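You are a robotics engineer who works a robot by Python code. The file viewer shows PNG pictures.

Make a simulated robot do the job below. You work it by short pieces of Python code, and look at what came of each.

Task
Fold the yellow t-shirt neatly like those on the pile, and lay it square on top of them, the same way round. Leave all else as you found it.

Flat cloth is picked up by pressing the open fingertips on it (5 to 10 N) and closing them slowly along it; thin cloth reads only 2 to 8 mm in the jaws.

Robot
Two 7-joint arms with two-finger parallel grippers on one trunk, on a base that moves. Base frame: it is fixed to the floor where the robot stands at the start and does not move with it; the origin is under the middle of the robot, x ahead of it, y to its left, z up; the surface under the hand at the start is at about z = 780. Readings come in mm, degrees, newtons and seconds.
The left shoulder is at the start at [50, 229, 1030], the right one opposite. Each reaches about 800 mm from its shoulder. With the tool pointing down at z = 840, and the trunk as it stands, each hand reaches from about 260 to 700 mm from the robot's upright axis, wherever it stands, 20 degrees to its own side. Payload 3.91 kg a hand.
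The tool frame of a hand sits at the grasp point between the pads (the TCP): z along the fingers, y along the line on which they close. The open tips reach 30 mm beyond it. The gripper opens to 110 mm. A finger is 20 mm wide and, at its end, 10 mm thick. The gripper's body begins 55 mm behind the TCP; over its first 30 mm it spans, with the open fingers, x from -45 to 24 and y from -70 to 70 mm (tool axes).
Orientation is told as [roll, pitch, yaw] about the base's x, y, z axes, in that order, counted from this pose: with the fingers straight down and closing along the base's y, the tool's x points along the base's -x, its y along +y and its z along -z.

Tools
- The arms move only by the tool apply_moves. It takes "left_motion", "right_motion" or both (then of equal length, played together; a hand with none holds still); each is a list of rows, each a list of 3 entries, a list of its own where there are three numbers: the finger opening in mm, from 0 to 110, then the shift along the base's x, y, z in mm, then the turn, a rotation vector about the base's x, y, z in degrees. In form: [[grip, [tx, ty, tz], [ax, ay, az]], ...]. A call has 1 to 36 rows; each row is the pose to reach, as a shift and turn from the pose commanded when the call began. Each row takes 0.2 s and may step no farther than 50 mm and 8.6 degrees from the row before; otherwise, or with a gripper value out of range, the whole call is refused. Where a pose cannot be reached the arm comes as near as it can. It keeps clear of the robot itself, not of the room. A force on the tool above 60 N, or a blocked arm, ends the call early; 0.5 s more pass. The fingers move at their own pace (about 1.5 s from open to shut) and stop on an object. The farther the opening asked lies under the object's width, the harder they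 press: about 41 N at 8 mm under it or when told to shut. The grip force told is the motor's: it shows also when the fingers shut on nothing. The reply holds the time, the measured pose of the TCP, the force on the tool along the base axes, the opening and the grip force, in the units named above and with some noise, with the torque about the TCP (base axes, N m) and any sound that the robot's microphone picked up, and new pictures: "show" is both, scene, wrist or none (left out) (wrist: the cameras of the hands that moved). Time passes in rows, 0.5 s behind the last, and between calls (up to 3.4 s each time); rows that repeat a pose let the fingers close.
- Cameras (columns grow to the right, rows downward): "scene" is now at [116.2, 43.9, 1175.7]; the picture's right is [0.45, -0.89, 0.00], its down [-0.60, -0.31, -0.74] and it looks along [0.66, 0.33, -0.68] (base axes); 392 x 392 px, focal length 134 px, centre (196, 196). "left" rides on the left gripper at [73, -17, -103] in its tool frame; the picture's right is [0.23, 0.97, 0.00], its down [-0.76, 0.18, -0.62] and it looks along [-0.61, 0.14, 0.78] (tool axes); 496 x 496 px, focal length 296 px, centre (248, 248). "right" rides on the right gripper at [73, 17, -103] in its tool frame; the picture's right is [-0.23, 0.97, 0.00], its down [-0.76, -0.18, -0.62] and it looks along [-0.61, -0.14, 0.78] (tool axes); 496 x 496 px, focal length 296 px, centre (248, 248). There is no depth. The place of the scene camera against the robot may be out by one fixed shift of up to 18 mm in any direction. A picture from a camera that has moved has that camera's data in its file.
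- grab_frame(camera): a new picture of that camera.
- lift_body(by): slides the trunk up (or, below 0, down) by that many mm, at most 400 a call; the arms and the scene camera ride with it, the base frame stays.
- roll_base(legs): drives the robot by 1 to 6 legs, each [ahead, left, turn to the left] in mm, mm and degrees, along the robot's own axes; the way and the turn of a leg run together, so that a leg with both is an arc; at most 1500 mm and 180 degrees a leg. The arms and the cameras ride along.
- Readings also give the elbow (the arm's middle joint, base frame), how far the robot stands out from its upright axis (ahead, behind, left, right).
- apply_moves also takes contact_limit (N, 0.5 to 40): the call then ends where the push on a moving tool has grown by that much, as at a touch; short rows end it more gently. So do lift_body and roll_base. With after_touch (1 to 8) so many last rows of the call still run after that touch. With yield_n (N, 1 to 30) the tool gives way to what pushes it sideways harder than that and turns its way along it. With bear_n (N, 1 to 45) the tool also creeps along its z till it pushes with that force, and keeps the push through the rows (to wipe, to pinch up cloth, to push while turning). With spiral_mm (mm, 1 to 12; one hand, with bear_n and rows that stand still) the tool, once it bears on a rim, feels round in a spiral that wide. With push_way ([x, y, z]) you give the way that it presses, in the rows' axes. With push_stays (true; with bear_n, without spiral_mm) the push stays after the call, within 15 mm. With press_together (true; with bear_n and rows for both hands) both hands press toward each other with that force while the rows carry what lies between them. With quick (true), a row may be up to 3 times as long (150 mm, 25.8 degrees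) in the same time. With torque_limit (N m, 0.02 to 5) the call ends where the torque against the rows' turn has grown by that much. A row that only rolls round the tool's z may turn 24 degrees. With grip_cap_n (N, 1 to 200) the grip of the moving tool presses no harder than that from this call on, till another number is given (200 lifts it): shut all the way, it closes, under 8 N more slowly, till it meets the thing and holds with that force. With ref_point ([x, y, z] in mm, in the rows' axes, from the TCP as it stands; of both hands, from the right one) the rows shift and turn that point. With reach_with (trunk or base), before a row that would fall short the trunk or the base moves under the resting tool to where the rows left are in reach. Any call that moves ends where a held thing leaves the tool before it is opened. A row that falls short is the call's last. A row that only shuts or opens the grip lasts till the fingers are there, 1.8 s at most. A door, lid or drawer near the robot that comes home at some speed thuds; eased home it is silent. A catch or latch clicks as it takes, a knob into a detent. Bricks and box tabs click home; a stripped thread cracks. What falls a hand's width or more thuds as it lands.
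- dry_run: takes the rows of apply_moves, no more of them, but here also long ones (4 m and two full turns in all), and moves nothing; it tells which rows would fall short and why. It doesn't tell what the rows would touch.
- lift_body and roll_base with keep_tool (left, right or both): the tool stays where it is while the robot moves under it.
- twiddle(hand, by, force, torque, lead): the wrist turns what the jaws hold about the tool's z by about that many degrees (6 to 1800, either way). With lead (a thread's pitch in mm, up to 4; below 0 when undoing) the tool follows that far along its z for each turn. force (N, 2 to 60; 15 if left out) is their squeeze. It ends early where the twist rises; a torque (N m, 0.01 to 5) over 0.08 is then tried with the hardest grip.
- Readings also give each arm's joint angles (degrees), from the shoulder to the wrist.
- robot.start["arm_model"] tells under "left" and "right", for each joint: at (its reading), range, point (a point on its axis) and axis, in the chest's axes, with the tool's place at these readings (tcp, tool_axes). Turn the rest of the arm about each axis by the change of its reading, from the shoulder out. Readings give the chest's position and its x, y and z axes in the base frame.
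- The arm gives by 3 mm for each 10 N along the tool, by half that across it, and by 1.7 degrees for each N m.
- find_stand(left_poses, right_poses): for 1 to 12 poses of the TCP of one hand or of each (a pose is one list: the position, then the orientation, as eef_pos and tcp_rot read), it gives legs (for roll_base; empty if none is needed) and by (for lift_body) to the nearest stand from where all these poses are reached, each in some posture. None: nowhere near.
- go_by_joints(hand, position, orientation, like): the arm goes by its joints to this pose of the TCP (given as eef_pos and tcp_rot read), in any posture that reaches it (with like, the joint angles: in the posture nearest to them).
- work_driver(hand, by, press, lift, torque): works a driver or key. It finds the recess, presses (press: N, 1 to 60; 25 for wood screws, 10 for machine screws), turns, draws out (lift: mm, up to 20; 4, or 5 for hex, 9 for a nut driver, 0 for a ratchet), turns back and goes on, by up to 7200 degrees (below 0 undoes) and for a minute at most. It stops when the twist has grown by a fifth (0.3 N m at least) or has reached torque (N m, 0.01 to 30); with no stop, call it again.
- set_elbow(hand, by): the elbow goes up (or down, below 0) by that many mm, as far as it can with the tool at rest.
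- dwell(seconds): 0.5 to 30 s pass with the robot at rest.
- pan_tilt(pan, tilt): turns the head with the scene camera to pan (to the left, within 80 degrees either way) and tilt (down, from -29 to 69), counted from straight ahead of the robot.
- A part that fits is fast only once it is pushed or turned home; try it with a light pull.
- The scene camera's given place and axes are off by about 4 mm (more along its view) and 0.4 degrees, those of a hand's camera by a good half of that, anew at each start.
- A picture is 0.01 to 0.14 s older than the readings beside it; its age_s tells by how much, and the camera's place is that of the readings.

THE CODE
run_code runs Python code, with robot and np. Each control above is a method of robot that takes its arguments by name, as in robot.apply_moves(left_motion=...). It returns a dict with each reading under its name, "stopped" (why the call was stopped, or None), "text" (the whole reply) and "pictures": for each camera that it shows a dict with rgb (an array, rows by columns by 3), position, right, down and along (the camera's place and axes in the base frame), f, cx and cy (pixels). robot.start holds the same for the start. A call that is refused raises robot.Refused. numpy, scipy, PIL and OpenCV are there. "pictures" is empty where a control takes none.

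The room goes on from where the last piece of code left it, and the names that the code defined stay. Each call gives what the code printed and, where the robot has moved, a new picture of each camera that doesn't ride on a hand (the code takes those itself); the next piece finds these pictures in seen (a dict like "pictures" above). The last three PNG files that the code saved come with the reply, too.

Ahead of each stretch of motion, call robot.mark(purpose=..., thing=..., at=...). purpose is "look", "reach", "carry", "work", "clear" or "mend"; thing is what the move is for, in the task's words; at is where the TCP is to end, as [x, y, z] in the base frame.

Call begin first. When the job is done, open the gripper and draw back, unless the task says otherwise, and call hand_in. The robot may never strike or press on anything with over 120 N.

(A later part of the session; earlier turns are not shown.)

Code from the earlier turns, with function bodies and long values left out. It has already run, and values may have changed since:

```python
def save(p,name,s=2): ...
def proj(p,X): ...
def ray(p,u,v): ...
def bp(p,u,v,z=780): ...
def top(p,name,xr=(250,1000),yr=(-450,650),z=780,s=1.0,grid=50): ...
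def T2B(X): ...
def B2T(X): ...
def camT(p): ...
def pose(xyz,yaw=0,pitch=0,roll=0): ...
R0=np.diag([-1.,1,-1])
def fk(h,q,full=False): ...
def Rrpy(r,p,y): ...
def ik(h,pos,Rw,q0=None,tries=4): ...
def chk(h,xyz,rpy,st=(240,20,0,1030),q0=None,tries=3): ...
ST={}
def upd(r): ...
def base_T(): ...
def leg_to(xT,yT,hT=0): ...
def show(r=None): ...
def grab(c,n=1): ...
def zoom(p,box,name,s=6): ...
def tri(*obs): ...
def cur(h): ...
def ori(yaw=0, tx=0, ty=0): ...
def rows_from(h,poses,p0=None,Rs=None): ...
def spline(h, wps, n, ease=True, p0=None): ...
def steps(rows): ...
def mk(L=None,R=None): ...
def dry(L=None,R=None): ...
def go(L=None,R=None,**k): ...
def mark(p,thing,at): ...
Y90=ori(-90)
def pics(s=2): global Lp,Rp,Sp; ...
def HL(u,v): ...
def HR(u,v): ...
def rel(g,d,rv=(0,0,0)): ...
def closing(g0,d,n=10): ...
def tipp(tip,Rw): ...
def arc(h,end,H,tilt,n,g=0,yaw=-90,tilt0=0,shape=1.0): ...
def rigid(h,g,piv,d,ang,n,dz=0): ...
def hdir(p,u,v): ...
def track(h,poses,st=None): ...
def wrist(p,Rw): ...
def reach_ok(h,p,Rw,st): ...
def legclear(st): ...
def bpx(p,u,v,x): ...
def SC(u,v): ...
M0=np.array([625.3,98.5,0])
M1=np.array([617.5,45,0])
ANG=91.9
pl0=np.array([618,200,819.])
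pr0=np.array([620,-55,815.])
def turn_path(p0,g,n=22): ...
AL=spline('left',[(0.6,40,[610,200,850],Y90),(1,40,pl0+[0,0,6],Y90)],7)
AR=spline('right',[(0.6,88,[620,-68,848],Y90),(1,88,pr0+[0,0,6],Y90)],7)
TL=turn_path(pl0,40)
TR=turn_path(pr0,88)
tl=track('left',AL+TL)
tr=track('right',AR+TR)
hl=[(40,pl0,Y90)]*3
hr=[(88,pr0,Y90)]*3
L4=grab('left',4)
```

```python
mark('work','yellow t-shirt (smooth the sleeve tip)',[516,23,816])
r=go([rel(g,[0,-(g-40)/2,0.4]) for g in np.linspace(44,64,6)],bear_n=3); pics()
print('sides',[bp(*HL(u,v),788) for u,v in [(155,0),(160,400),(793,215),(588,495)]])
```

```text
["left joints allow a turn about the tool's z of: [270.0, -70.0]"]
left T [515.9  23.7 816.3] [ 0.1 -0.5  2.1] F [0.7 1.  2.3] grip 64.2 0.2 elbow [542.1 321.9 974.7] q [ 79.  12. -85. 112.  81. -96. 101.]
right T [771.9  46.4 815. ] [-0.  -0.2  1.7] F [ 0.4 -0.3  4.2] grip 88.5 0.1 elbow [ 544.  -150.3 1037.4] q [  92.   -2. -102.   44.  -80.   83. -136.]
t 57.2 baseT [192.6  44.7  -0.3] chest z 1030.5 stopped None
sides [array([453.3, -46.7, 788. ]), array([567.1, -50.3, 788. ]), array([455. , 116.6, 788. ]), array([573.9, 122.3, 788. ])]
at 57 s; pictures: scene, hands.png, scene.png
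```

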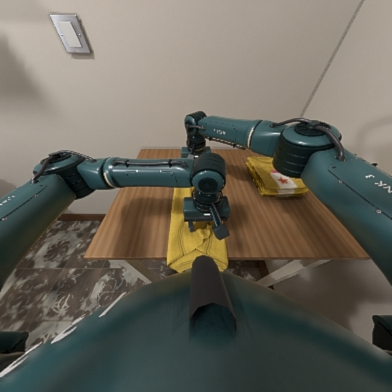

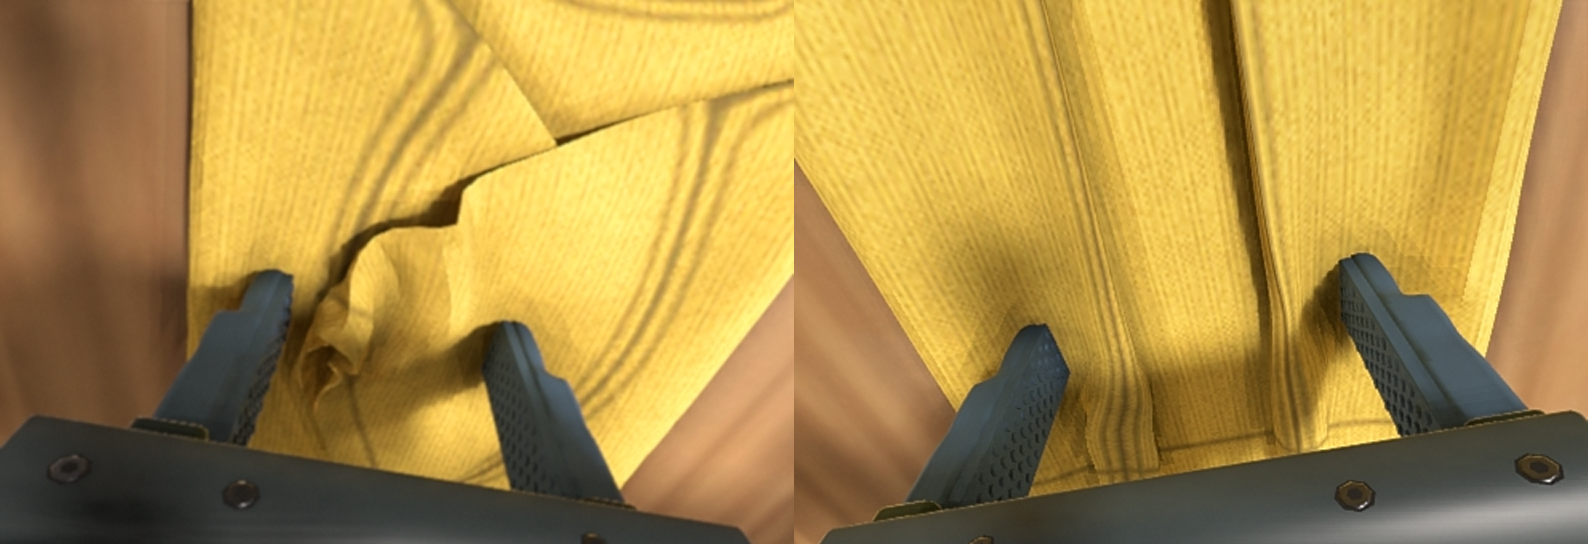

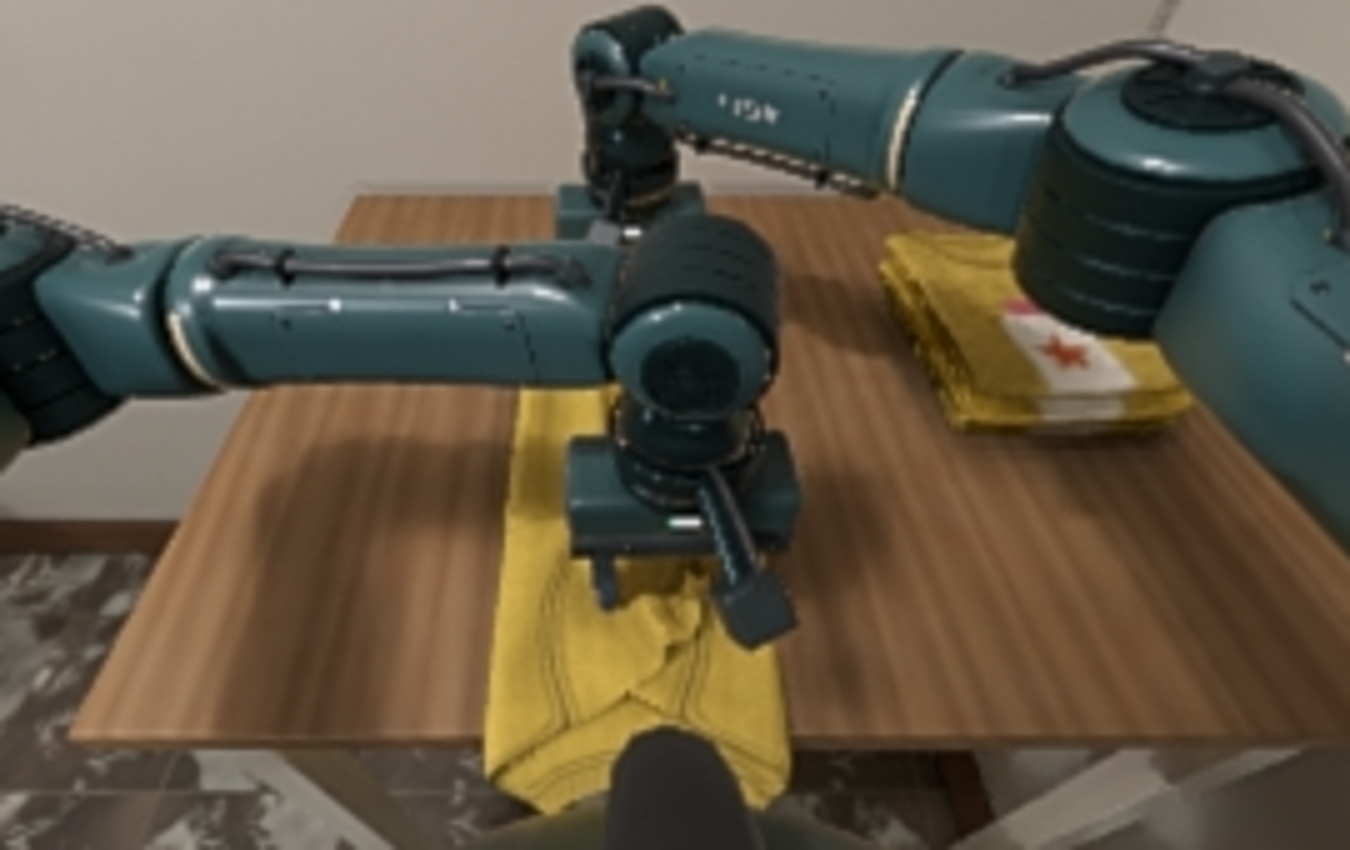

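```python
def spheres(h,p,Rw):
    S=[[x,y,z,14] for x in(-12,11) for y in np.linspace(-72,72,7) for z in(-68,-95)]
    S+=[[-30,y,z,15] for y in(-12,12) for z in(-60,-88)]+[[0,0,-125,43],[0,0,-150,40],[0,0,-190,57],[80,19 if h=='right' else -19,-112,25],[50,12 if h=='right' else -12,-125,12],[0,0,15,15],[0,0,-25,22]]
    S=np.array(S,float); return np.array(p)+S[:,:3]@(Rw@R0).T,S[:,3]
def clear(PL,PR):
    out=[]
    for a,b in zip(PL,PR):
        A,ra=spheres('left',a[1],a[2]); B,rb=spheres('right',b[1],b[2])
        out.append((np.linalg.norm(A[:,None]-B[None],axis=2)-ra[:,None]-rb[None]).min())
    return np.round(out)
def ori2(sp=0,ty=0,yaw=-90):
    # splay sp (wrist to the left if >0) about the closing axis, then pitch ty (fingers to +x if <0)
    return Rrpy(0,ty,0)@Rrpy(-sp,0,0)@Rrpy(0,0,yaw)
OL,OR=ori2(7),ori2(-7)
cl,_=cur('left'); cr,_=cur('right')
PL=spline('left',[(0.18,64,cl+[6,4,26],None),(0.6,36,[700,150,872],ori2(4,0,-58)),(0.85,36,[800,135,845],ori2(7,0,-86)),(1,36,tipp([817,115,797],OL),OL)],18)
PR=spline('right',[(0.18,88,cr+[2,-3,22],None),(0.6,40,[800,-18,850],ori2(-5,0,-64)),(0.85,36,[815,-25,838],ori2(-7,0,-89)),(1,36,tipp([817,-21,797],OR),OR)],18)
print(clear(PL,PR)); L=rows_from('left',PL); R=rows_from('right',PR); dry(L,R)
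```

```text
[110. 109. 108. 105.  99.  85.  69.  59.  60.  63.  58.  52.  47.  43.
  38.  34.  29.  26.]
[(np.float64(47.2), np.float64(13.5)), (np.float64(15.1), np.float64(14.7))] every row is in reach
at 57 s; pictures: scene
```

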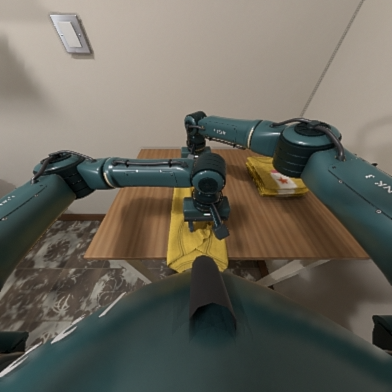

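```python
PL=spline('left',[(0.14,64,cl+[5,3,24],ori2(0,0,-2)),(0.55,36,[700,150,872],ori2(4,0,-48)),(0.85,36,[800,135,845],ori2(7,0,-80)),(1,36,tipp([817,115,797],OL),OL)],21)
PR=spline('right',[(0.14,88,cr+[2,-2,20],ori2(0,0,-2)),(0.55,44,[798,-16,850],ori2(-4,0,-49)),(0.85,36,[814,-25,838],ori2(-7,0,-81)),(1,36,tipp([817,-21,797],OR),OR)],21)
print(clear(PL,PR)); L=rows_from('left',PL); R=rows_from('right',PR); dry(L,R)
mark('reach','yellow t-shirt (hem)',PL[-1][1])
r=go(L,R); pics()
top(Sp,'top.png',xr=(350,950),yr=(-300,330),s=1.8,z=788)
```

```text
[110. 109. 109. 107. 102.  89.  72.  57.  50.  51.  52.  48.  45.  42.
  41.  40.  39.  35.  32.  29.  26.]
[(np.float64(42.2), np.float64(8.2)), (np.float64(12.7), np.float64(8.4))] every row is in reach
["left joints allow a turn about the tool's z of: [110.0, -230.0]", "right joints allow a turn about the tool's z of: [230.0, -110.0]"]
left T [817.3 117.5 826.7] [ -0.4  -7.  -90.2] F [-0.8 -0.2  0.4] grip 36.6 0.0 elbow [ 550.2  273.7 1007.2] q [ 85.   4. -78.  34.  84. -89. -60.]
right T [815.5 -25.6 825. ] [  0.2   7.3 -89.9] F [-0.4  0.2  0.6] grip 36.4 0.1 elbow [ 546.5 -186.  1034.8] q [  91.    4. -100.   36.  -75.   81.  -60.]
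t 61.9 baseT [192.6  44.7  -0.3] chest z 1030.3 stopped None
at 62 s; pictures: scene, hands.png, scene.png, top.png
```

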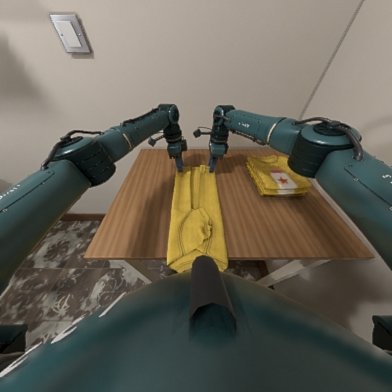

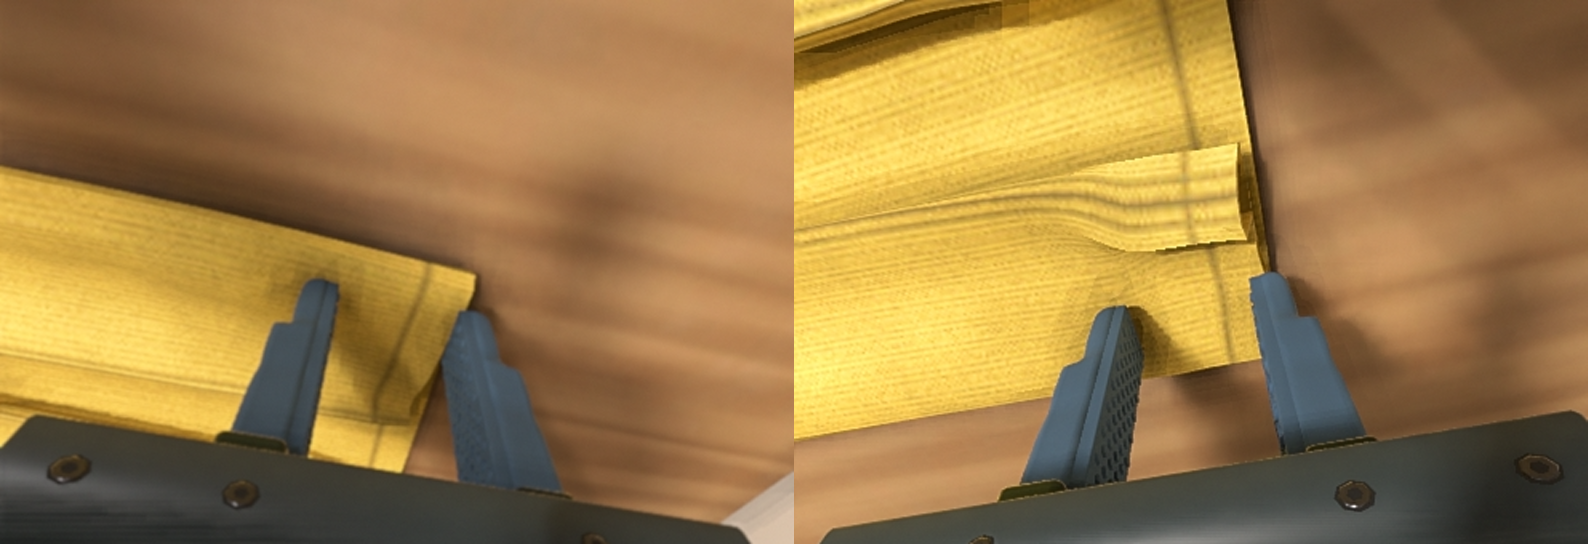

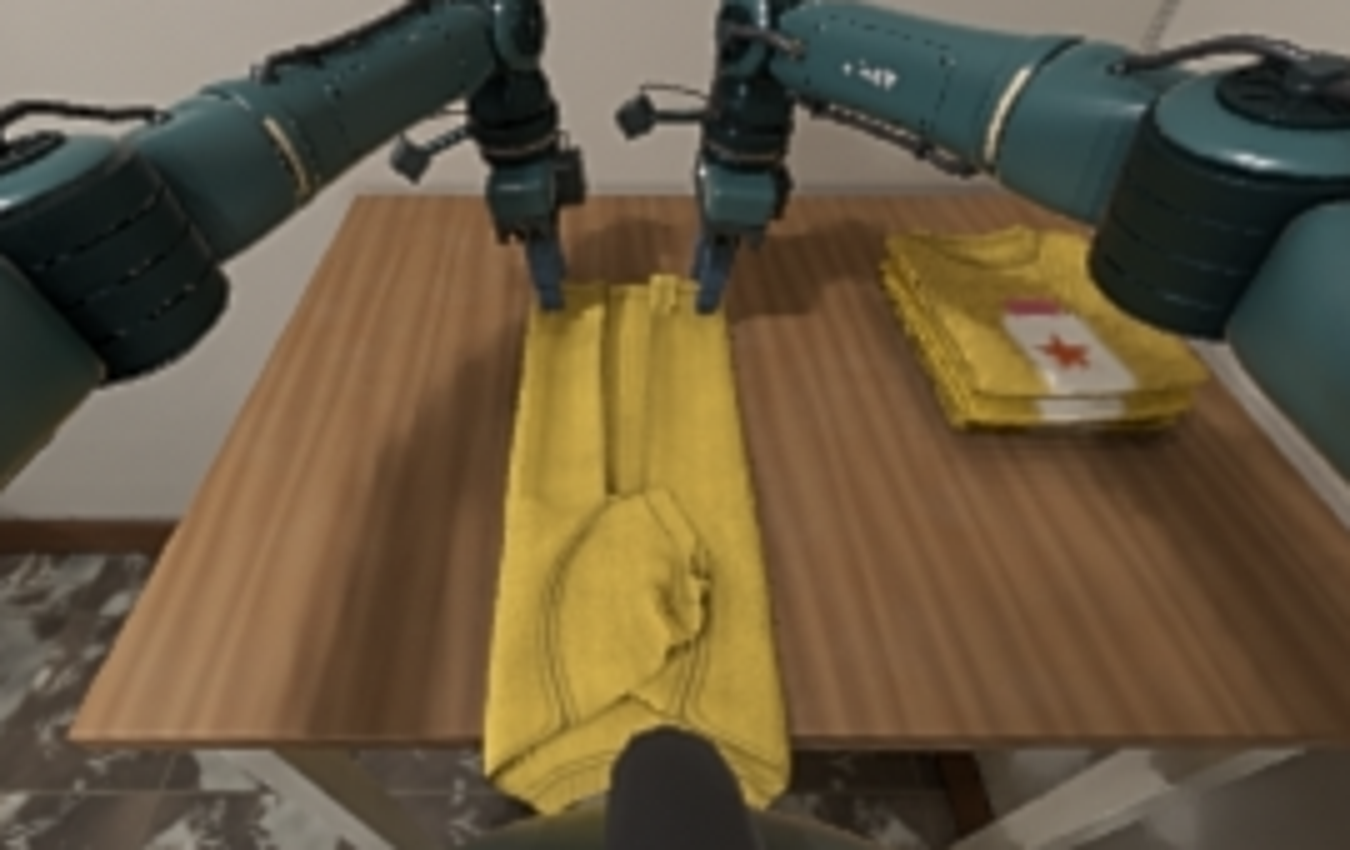

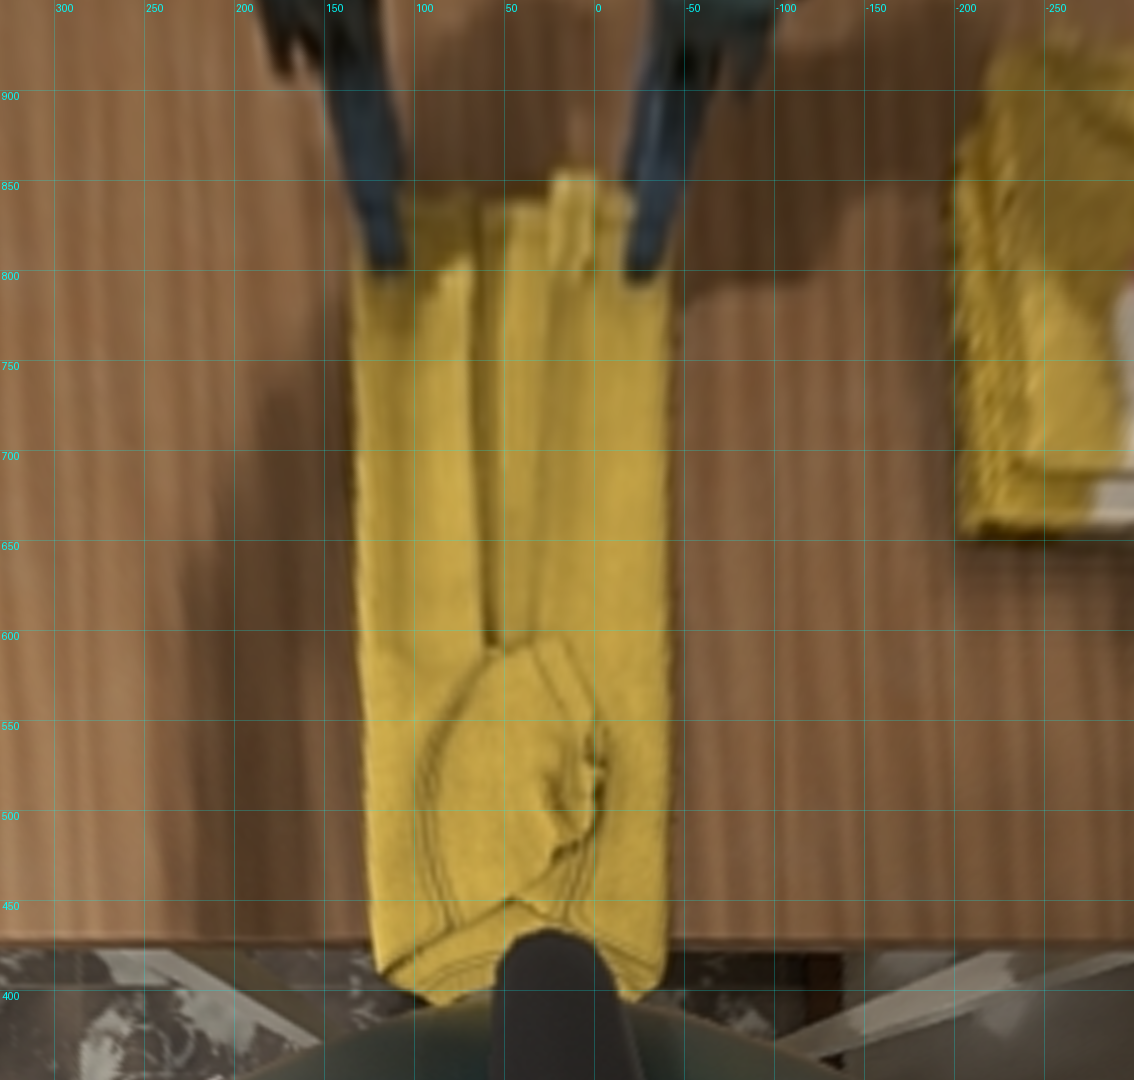

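```python
print('L',[bp(*HL(u,v),787) for u,v in [(475,274),(425,410),(0,166)]],bp(*HL(403,470),783))
print('R',[bp(*HR(u,v),783) for u,v in [(1225,0),(1268,270)]],[bp(*HR(u,v),787) for u,v in [(1258,358),(795,442)]])
print('collar',[bp(*SC(u,v),z) for u,v in[(540,812),(762,810),(487,775),(790,780)] for z in (775,)],bp(*SC(300,738),780))
print(cur('left')[0]-cur('left')[1]@[0,0,30],cur('right')[0]-cur('right')[1]@[0,0,30])
```

```text
L [array([837.2, 129.3, 787. ]), array([838.4,  65.3, 787. ]), array([700.3, 129.5, 787. ])] [840.4  17.5 783. ]
R [array([840.7,  57.3, 783. ]), array([841.5, -12.5, 783. ])] [array([833.4, -41.3, 787. ]), array([646.1, -39.5, 787. ])]
collar [array([395.6,  91.9, 775. ]), array([396.2, -24. , 775. ]), array([413.4, 122. , 775. ]), array([410.5, -40.9, 775. ])] [431.2 226.6 780. ]
[817.1 113.9 796.9] [815.6 -21.8 795.2]
at 62 s; pictures: none, as the robot has not moved
```

```python
mark('work','yellow t-shirt (pinch the hem)',[802,116,815])
L=[rel(36,[-1,-1,-6])]+[rel(36,[-1,-1,-11])]*5
R=[rel(36,[1,1,-5])]+[rel(36,[1,1,-9.5])]*5
r=go(L,R,bear_n=7)
if min(ST['left_force'][2],ST['right_force'][2])>4:
    r=go(closing(36,[-15,0,0],8),closing(36,[-15,0,0],8),bear_n=7)
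pics()
top(Sp,'top.png',xr=(350,950),yr=(-300,330),s=1.8,z=788)
```

```text
["left joints allow a turn about the tool's z of: [110.0, -230.0]", "right joints allow a turn about the tool's z of: [230.0, -110.0]"]
left T [816.  115.9 813.4] [ -0.1  -6.8 -90.2] F [-0.6 -0.3  8.3] grip 36.6 0.1 elbow [ 549.9  275.4 1000.4] q [ 84.   4. -78.  34.  83. -88. -60.]
right T [815.7 -25.8 814.4] [  0.4   7.2 -89.8] F [ 0.3 -1.   5.7] grip 36.4 0.0 elbow [ 548.4 -183.  1031.7] q [  90.    3. -100.   34.  -75.   81.  -61.]
t 63.3 baseT [192.6  44.7  -0.3] chest z 1029.3 stopped None
["left joints allow a turn about the tool's z of: [110.0, -230.0]", "right joints allow a turn about the tool's z of: [230.0, -110.0]"]
left T [801.6 115.9 816.1] [  0.4  -6.6 -90.3] F [ 2.9 -0.3  6. ] grip 4.9 8.3 elbow [547.7 300.1 995.1] q [ 83.   8. -78.  45.  83. -88. -54.]
right T [802.3 -23.1 815.3] [  0.6   7.3 -90. ] F [ 1.7 -0.7  7.7] grip 3.3 7.4 elbow [ 547.5 -206.  1031.6] q [  91.    8. -101.   44.  -76.   79.  -55.]
t 65.5 baseT [192.6  44.7  -0.3] chest z 1029.4 stopped None
at 66 s; pictures: scene, hands.png, scene.png, top.png
```

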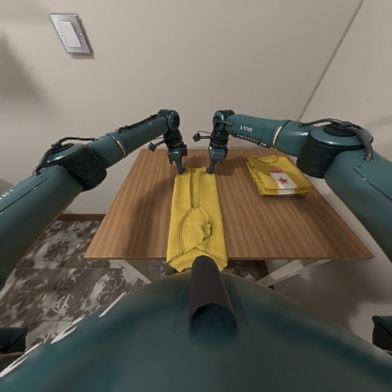

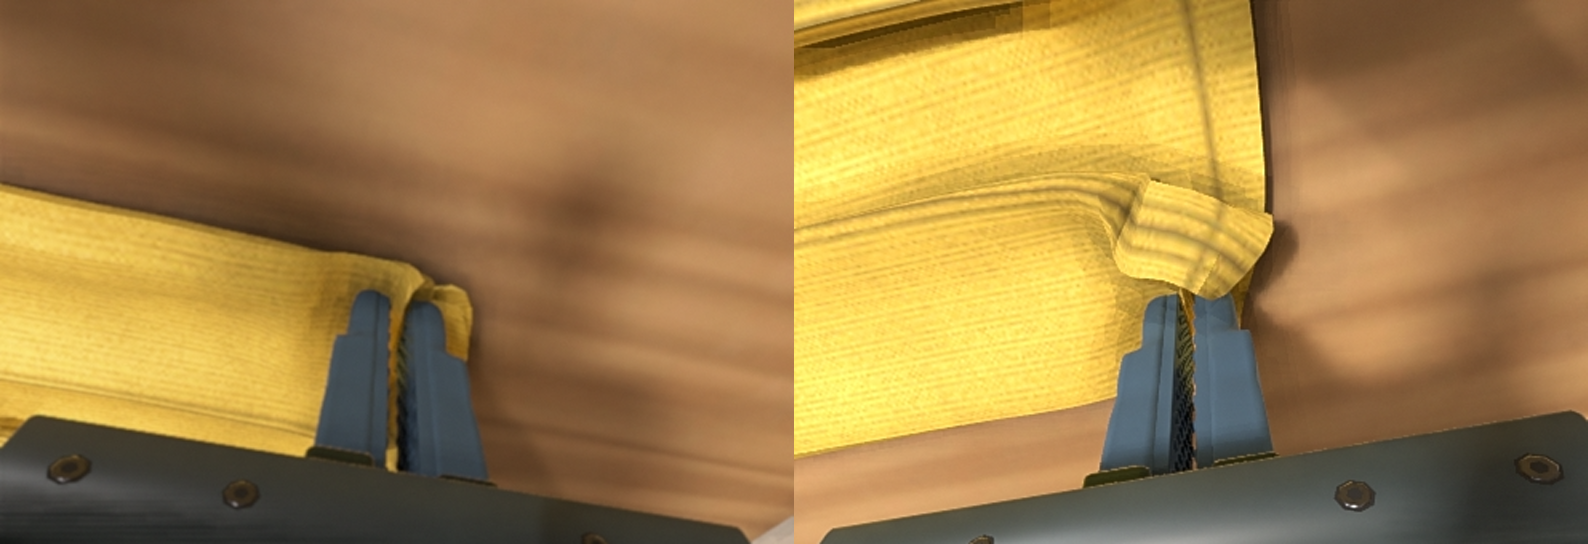

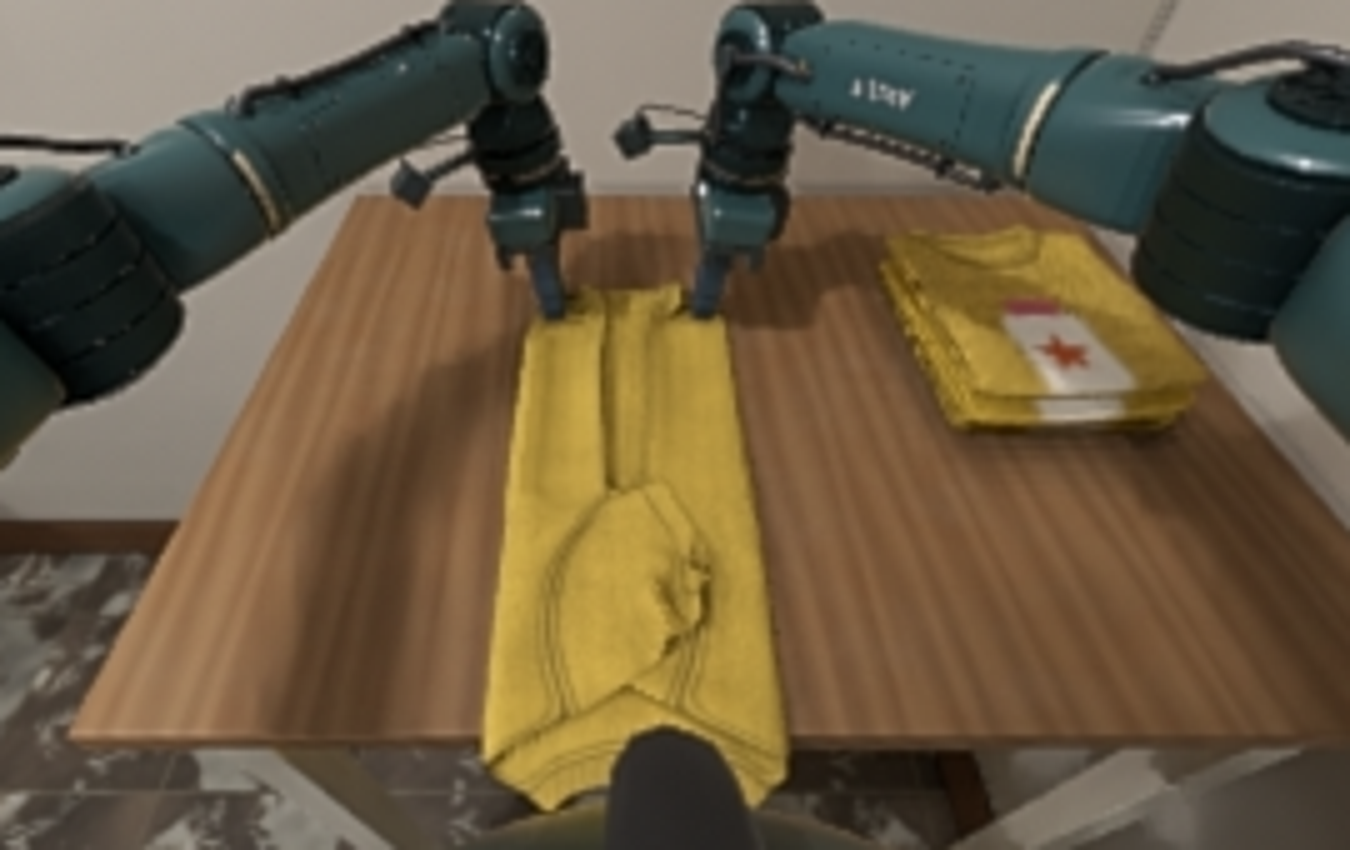

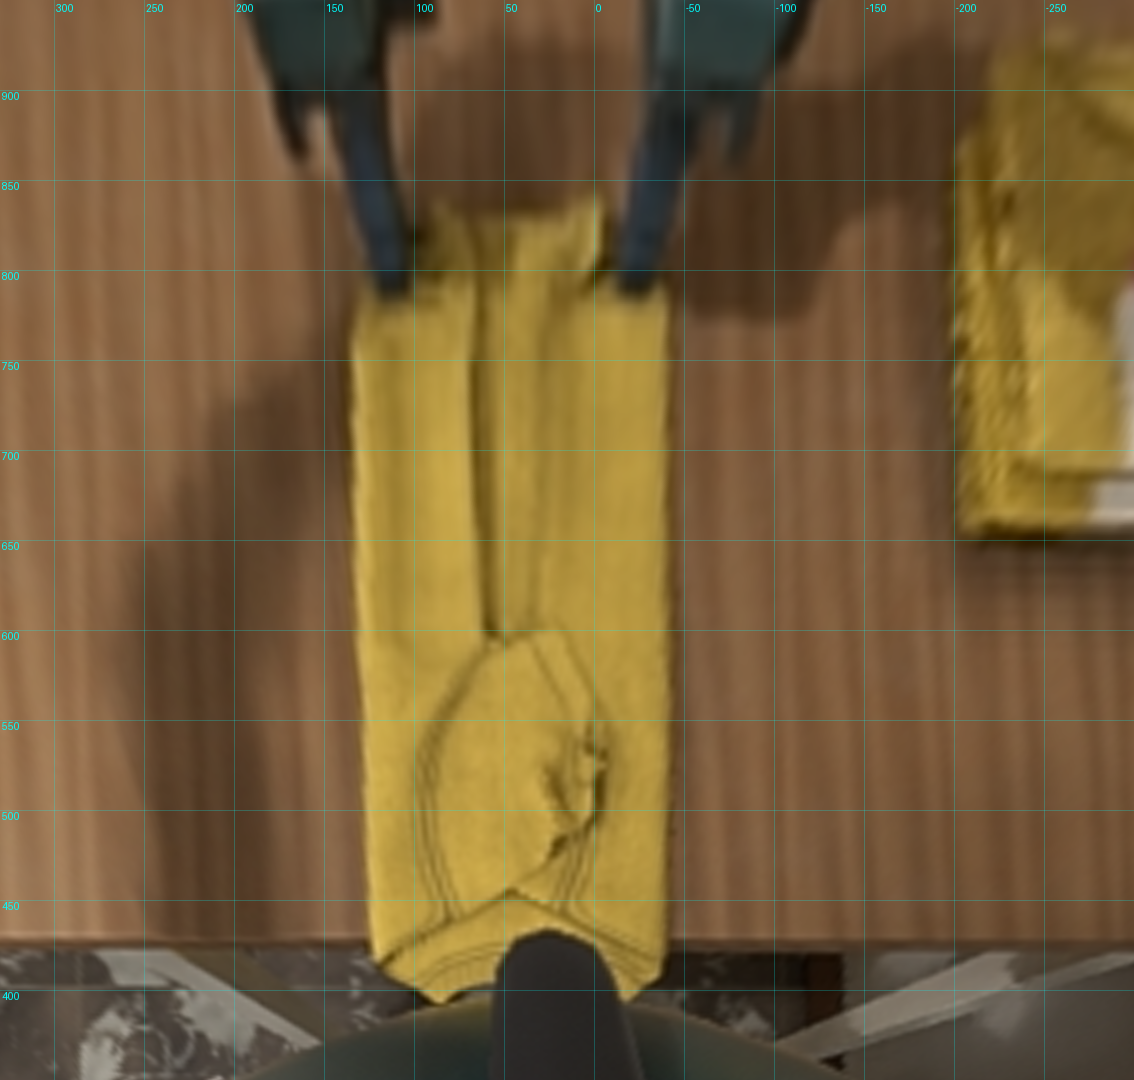

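```python
def trackq(h,poses,st,q):
    q=np.array(q,float); out=[]
    for g,p,Rw in poses:
        Rb=Rrpy(0,0,st[2]); pos=Rb.T@(np.array(p,float)-[st[0],st[1],st[3]])
        e,q=ik(h,pos,Rb.T@Rw,q,1); pts=fk(h,q,True)[2]
        out.append((round(e,1),(Rb@pts[3]+[st[0],st[1],st[3]]).round(0),q.round(0),pts[5].round(0)))
    return out,q
def seg(a,b,n):
    # a,b: (tip,splay,pitch)
    out=[]
    for s in np.arange(1,n+1)/n:
        tip=np.array(a[0],float)*(1-s)+np.array(b[0],float)*s; Rw=ori2(a[1]*(1-s)+b[1]*s,a[2]*(1-s)+b[2]*s); out.append((0,tipp(tip,Rw),Rw))
    return out
def sim(stB,stP,spl=(35,12),tyc=-65,tyh=-10):
    st0=(*base_T(),1030)
    for h,y0,s0,yc,sp,yp in(('left',112,7,103,spl[0],-225),('right',-20,-7,-15,spl[1],-343)):
        q=ST[h+'_joint angles']; rep=lambda n,o: print(' ',h,n,'err',max(t[0] for t in o),'elbow',o[-1][1],'q',o[-1][2],'wrist',o[-1][3],'min elbow y',min(t[1][1] for t in o))
        a=([802,y0,785],s0,0); b=([713,y0,927],s0,-15); o,q=trackq(h,seg(a,b,5),st0,q); rep('up',o)
        a=([533,y0,927],s0,-15); b=([445,y0,808],s0,-40); o,q=trackq(h,seg(a,b,8),stB,q); rep('down',o)
        a=b; b=([430,yc,785],sp,tyc); o,q=trackq(h,seg(a,b,8),stB,q); rep('clamp',o)
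        a=b; b=([560,yc,990],sp,-30); o,q=trackq(h,seg(a,b,8),stB,q); rep('lift',o)
        dx=stP[0]-stB[0]; dy=stP[1]-stB[1]
        a=b; b=([760-dx,yp-dy,975],sp,tyh); o,q=trackq(h,seg(a,b,8),stB,q); rep('side',o)
        a=([760,yp,975],sp,tyh); o,q=trackq(h,seg(a,a,1),stP,q); rep('at pile',o)
        b=([830,yp,852],sp,0); o,q=trackq(h,seg(a,b,8),stP,q); rep('laid',o)
for stB,stP in (((13,45,0,1030),(262,-60,0,1030)),((0,150,-12,1030),(262,15,-12,1030))):
    print(stB,stP); sim(stB,stP)
```

```text
(13, 45, 0, 1030) (262, -60, 0, 1030)
  left up err 0.0 elbow [ 529.  395. 1044.] q [ 92.  27. -72.  93.  82. -96. -26.] wrist [463.  97. 108.] min elbow y 335.0
  left down err 0.0 elbow [318. 439. 966.] q [ 76.  36. -89. 133.  36. -89.   3.] wrist [292.  94. -55.] min elbow y 406.0
  left clamp err 0.0 elbow [221. 520. 925.] q [ 57.  56. -97. 135. -19. -46.   9.] wrist [ 254.  184. -169.] min elbow y 451.0
  left lift err 0.0 elbow [ 298.  469. 1088.] q [104.  43. -87.  99.  99. -56. -41.] wrist [457. 184. 116.] min elbow y 469.0
  left side err 0.0 elbow [ 363.  280. 1109.] q [105.   5. -87.  74. 107. -61. -23.] wrist [467. -39. 122.] min elbow y 280.0
  left at pile err 0.0 elbow [ 612.  175. 1109.] q [105.   5. -87.  74. 107. -61. -23.] wrist [467. -39. 122.] min elbow y 175.0
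  left laid err 0.0 elbow [ 618.  114. 1027.] q [ 89.  -6. -87.  42. 112. -66. -46.] wrist [568. -39.   2.] min elbow y 114.0
  right up err 0.0 elbow [ 509. -308. 1128.] q [111.  27. -98.  93. -82.  78. -26.] wrist [464. -89. 108.] min elbow y -308.0
  right down err 0.0 elbow [ 334. -330. 1071.] q [ 100.   32. -112.  132. -137.   76.   20.] wrist [292. -92. -55.] min elbow y -337.0
  right clamp err 0.0 elbow [ 373. -195. 1018.] q [  90.    5. -124.  125. -153.  115.   44.] wrist [ 222.  -14. -154.] min elbow y -316.0
  right lift err 0.0 elbow [ 350. -248. 1131.] q [ 109.   16.  -88.   88. -104.  100.  -18.] wrist [439. -14. 146.] min elbow y -268.0
  right side err 0.0 elbow [ 274. -400. 1102.] q [108.  48. -87.  96. -92. 108. -44.] wrist [ 461. -237.  157.] min elbow y -400.0
  right at pile err 0.0 elbow [ 523. -505. 1102.] q [108.  48. -87.  96. -92. 108. -44.] wrist [ 461. -237.  157.] min elbow y -505.0
  right laid err 0.0 elbow [ 574. -454. 1056.] q [ 96.  36. -93.  71. -96.  99. -56.] wrist [ 568. -237.   37.] min elbow y -501.0
(0, 150, -12, 1030) (262, 15, -12, 1030)
  left up err 0.0 elbow [ 529.  395. 1044.] q [ 92.  27. -72.  93.  82. -96. -26.] wrist [463.  97. 108.] min elbow y 335.0
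  left down err 0.0 elbow [397. 425. 979.] q [ 80.  27. -92. 126.  39. -97.  16.] wrist [300.  52. -55.] min elbow y 424.0
  left clamp err 0.0 elbow [358. 505. 940.] q [  70.   42. -112.  134.  -19.  -71.   22.] wrist [ 244.  133. -169.] min elbow y 435.0
  left lift err 0.0 elbow [ 363.  507. 1100.] q [107.  43. -91. 102.  89. -56. -23.] wrist [443. 175. 116.] min elbow y 507.0
  left side err 0.0 elbow [ 394.  325. 1109.] q [105.   8. -88.  75. 101. -61. -13.] wrist [480. -14. 122.] min elbow y 325.0
  left at pile err 0.0 elbow [ 656.  190. 1109.] q [105.   8. -88.  75. 101. -61. -13.] wrist [480. -14. 122.] min elbow y 190.0
  left laid err 0.0 elbow [ 659.  148. 1026.] q [ 89.   1. -87.  48. 107. -62. -36.] wrist [579.   7.   2.] min elbow y 148.0
  right up err 0.0 elbow [ 509. -308. 1128.] q [111.  27. -98.  93. -82.  78. -26.] wrist [464. -89. 108.] min elbow y -308.0
  right down err 0.0 elbow [ 203. -320. 1047.] q [  95.   41. -107.  126. -136.   62.   -4.] wrist [ 339. -129.  -55.] min elbow y -320.0
  right clamp err 0.0 elbow [ 287. -204. 1057.] q [  98.   13. -132.  128. -164.   97.   39.] wrist [ 255.  -68. -154.] min elbow y -316.0
  right lift err 0.0 elbow [ 260. -200. 1157.] q [115.  15. -98.  82. -97.  85. -32.] wrist [467. -23. 146.] min elbow y -243.0
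  right side err 0.0 elbow [ 198. -300. 1137.] q [ 115.   37. -100.   80.  -87.   96.  -60.] wrist [ 515. -210.  157.] min elbow y -300.0
  right at pile err 0.0 elbow [ 460. -435. 1137.] q [ 115.   37. -100.   80.  -87.   96.  -60.] wrist [ 515. -210.  157.] min elbow y -435.0
  right laid err 0.0 elbow [ 536. -361. 1074.] q [  99.   19. -104.   48.  -88.   91.  -74.] wrist [ 621. -187.   37.] min elbow y -429.0
at 66 s; pictures: none, as the robot has not moved
```

```python
def tip(h):
    c,Rw=cur(h); return c-Rw@[0,0,30]
def pairpath(mids,half,sps,tys,yaws,g=(0,0)):
    PL=[];PR=[]
    for m,ty,yw in zip(mids,tys,yaws):
        Z=Rrpy(0,0,yw)
        for P_,sg,sp,gg in((PL,1,sps[0],g[0]),(PR,-1,sps[1],g[1])):
            Rw=Z@ori2(sp,ty); P_.append((gg,tipp(np.array(m)+Z@[0,sg*half,0],Rw),Rw))
    return PL,PR
def ease(n): 
    t=np.arange(1,n+1)/n; return 0.5*t+0.5*(0.5-0.5*np.cos(np.pi*t))
tl_,tr_=tip('left'),tip('right'); m0=(tl_+tr_)/2; HALF=(tl_[1]-tr_[1])/2; print(tl_,tr_,HALF)
s=ease(10); a=np.radians(52.5)*s; rad=179-13*s
mids=np.c_[623+rad*np.cos(a),np.full(10,m0[1]),786+rad*np.sin(a)]
PL,PR=pairpath(mids,HALF,(7,-7),-8*s,6*s)
L=rows_from('left',PL,p0=cur('left')[0]-[0,0,2]); R=rows_from('right',PR,p0=cur('right')[0]-[0,0,2]); dry(L,R); print(clear(PL,PR),mids[-1])
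mark('work','yellow t-shirt (fold the hem to the collar)',[445,114,830])
r=go(L,R); pics()
```

```text
[801.8 112.4 786.3] [802.6 -19.3 785.5] 65.83538392805775
[(np.float64(21.0), np.float64(1.3)), (np.float64(20.1), np.float64(1.3))] every row is in reach
[22. 22. 22. 22. 22. 22. 22. 22. 22. 22.] [724.1  46.6 917.7]
["left joints allow a turn about the tool's z of: [140.0, -200.0]", "right joints allow a turn about the tool's z of: [220.0, -130.0]"]
left T [712.2 115.1 945. ] [  7.4  -6.7 -84.9] F [-0.1  0.2 -0.2] grip 5.1 8.3 elbow [ 530.4  378.6 1041.6] q [ 91.  23. -73.  84.  85. -98. -24.]
right T [725.  -22.5 944.6] [  7.5   6.9 -83.2] F [-0.8  0.   0.1] grip 3.2 5.4 elbow [ 519.8 -287.9 1112.3] q [107.  23. -96.  79. -76.  83. -40.]
t 68.1 baseT [192.6  44.7  -0.3] chest z 1029.2 stopped None
at 68 s; pictures: scene, hands.png, scene.png
```

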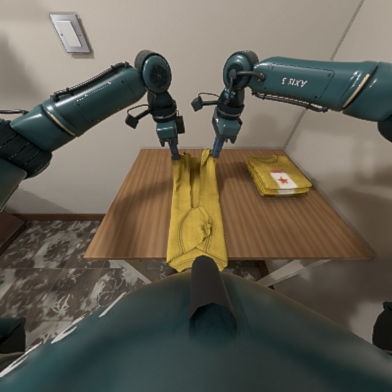

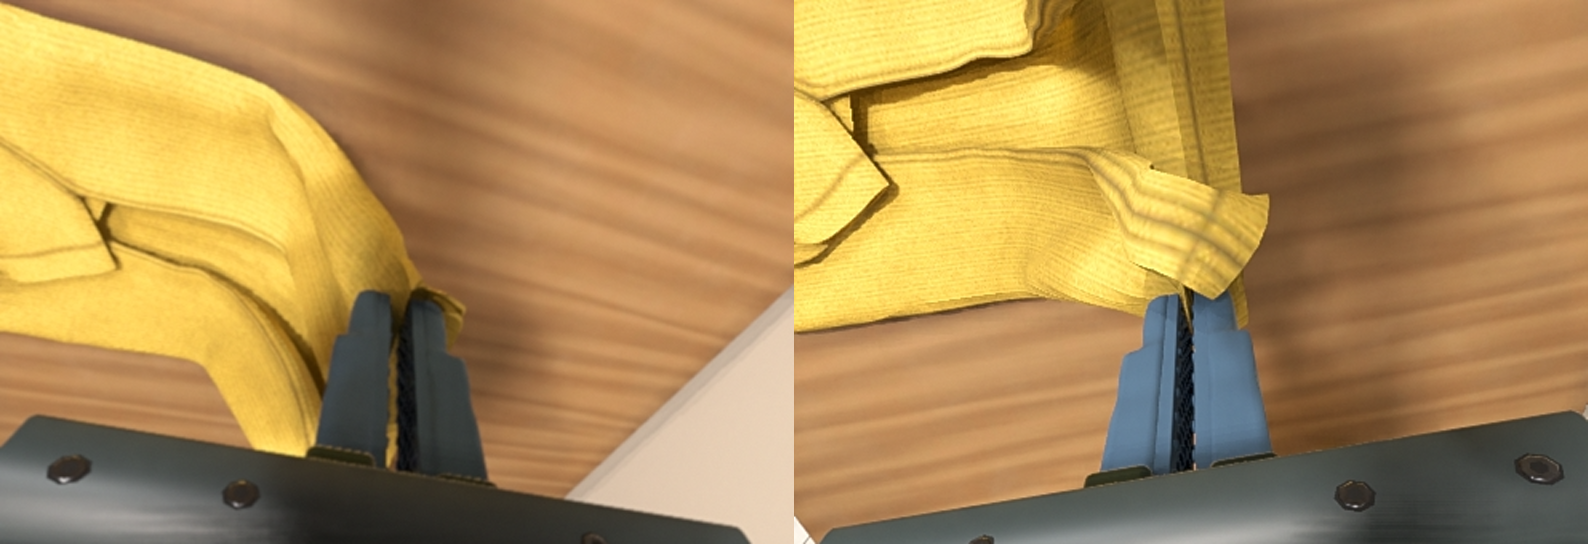

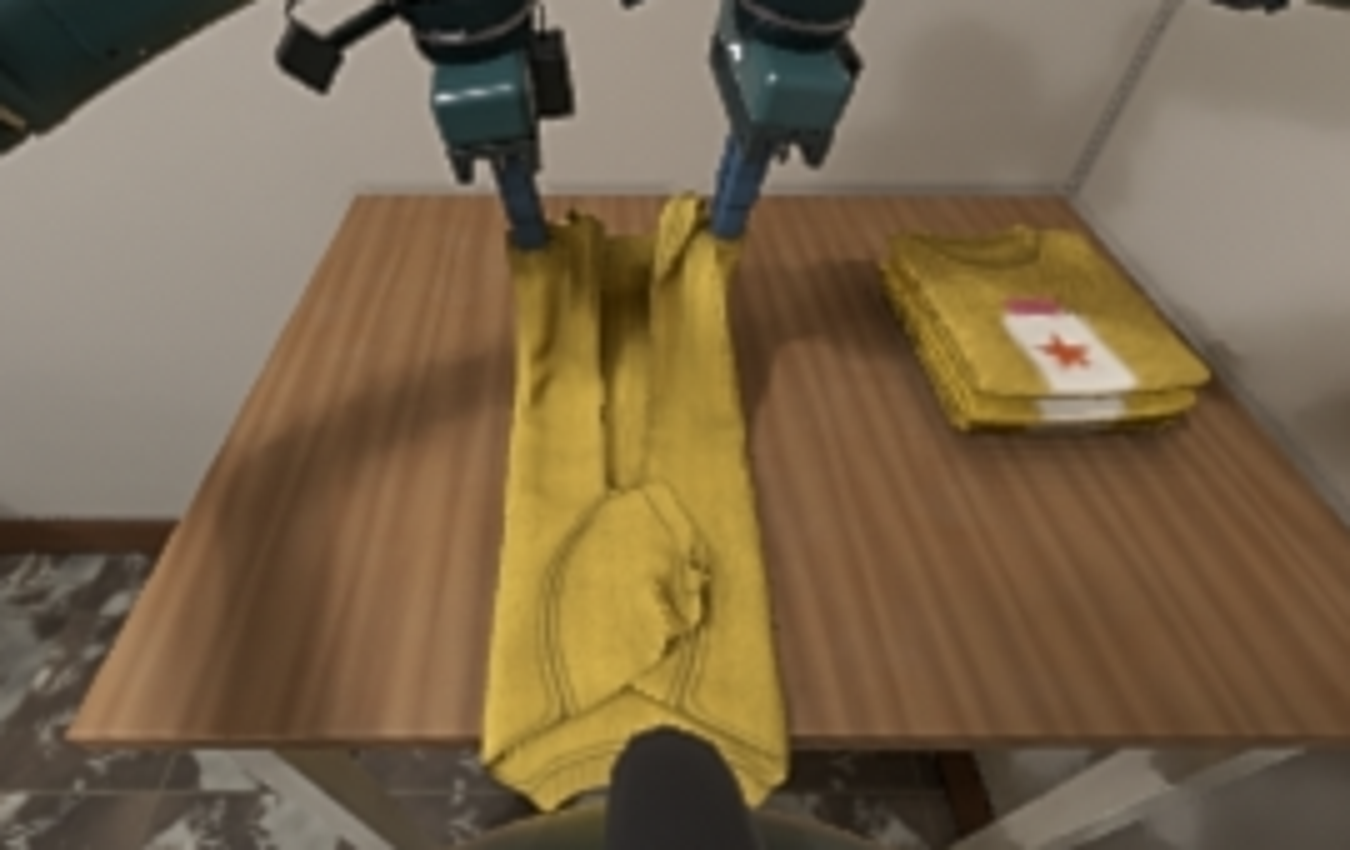

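```python
SA=grab('scene',10)
lg=leg_to(0,150,-12); print(lg)
r=upd(robot.roll_base(legs=[lg])); show(); print(tip('left'),tip('right'))
pics()
top(Sp,'top.png',xr=(350,950),yr=(-450,330),s=1.5,z=788)
```

```text
[-203.10921289372968, 84.20778259398281, -11.691510507411136]
left T [525.9 114.3 943.1] [  7.3  -6.8 -96.7] F [-1.2  0.3 -0.8] grip 5.1 7.9 elbow [ 400.9  405.3 1041.7] q [ 91.  23. -73.  84.  85. -98. -24.]
right T [510.4 -24.3 945.1] [  7.5   6.9 -95. ] F [-0.2  0.3  0.7] grip 3.2 4.9 elbow [ 255.3 -238.4 1113. ] q [107.  23. -96.  79. -76.  83. -40.]
t 70.1 baseT [  0.5 155.7 -12. ] chest z 1029.8 stopped None
[529.3 110.4 913.6] [514.6 -21.1 915.6]
at 70 s; pictures: scene, hands.png, scene.png, top.png
```

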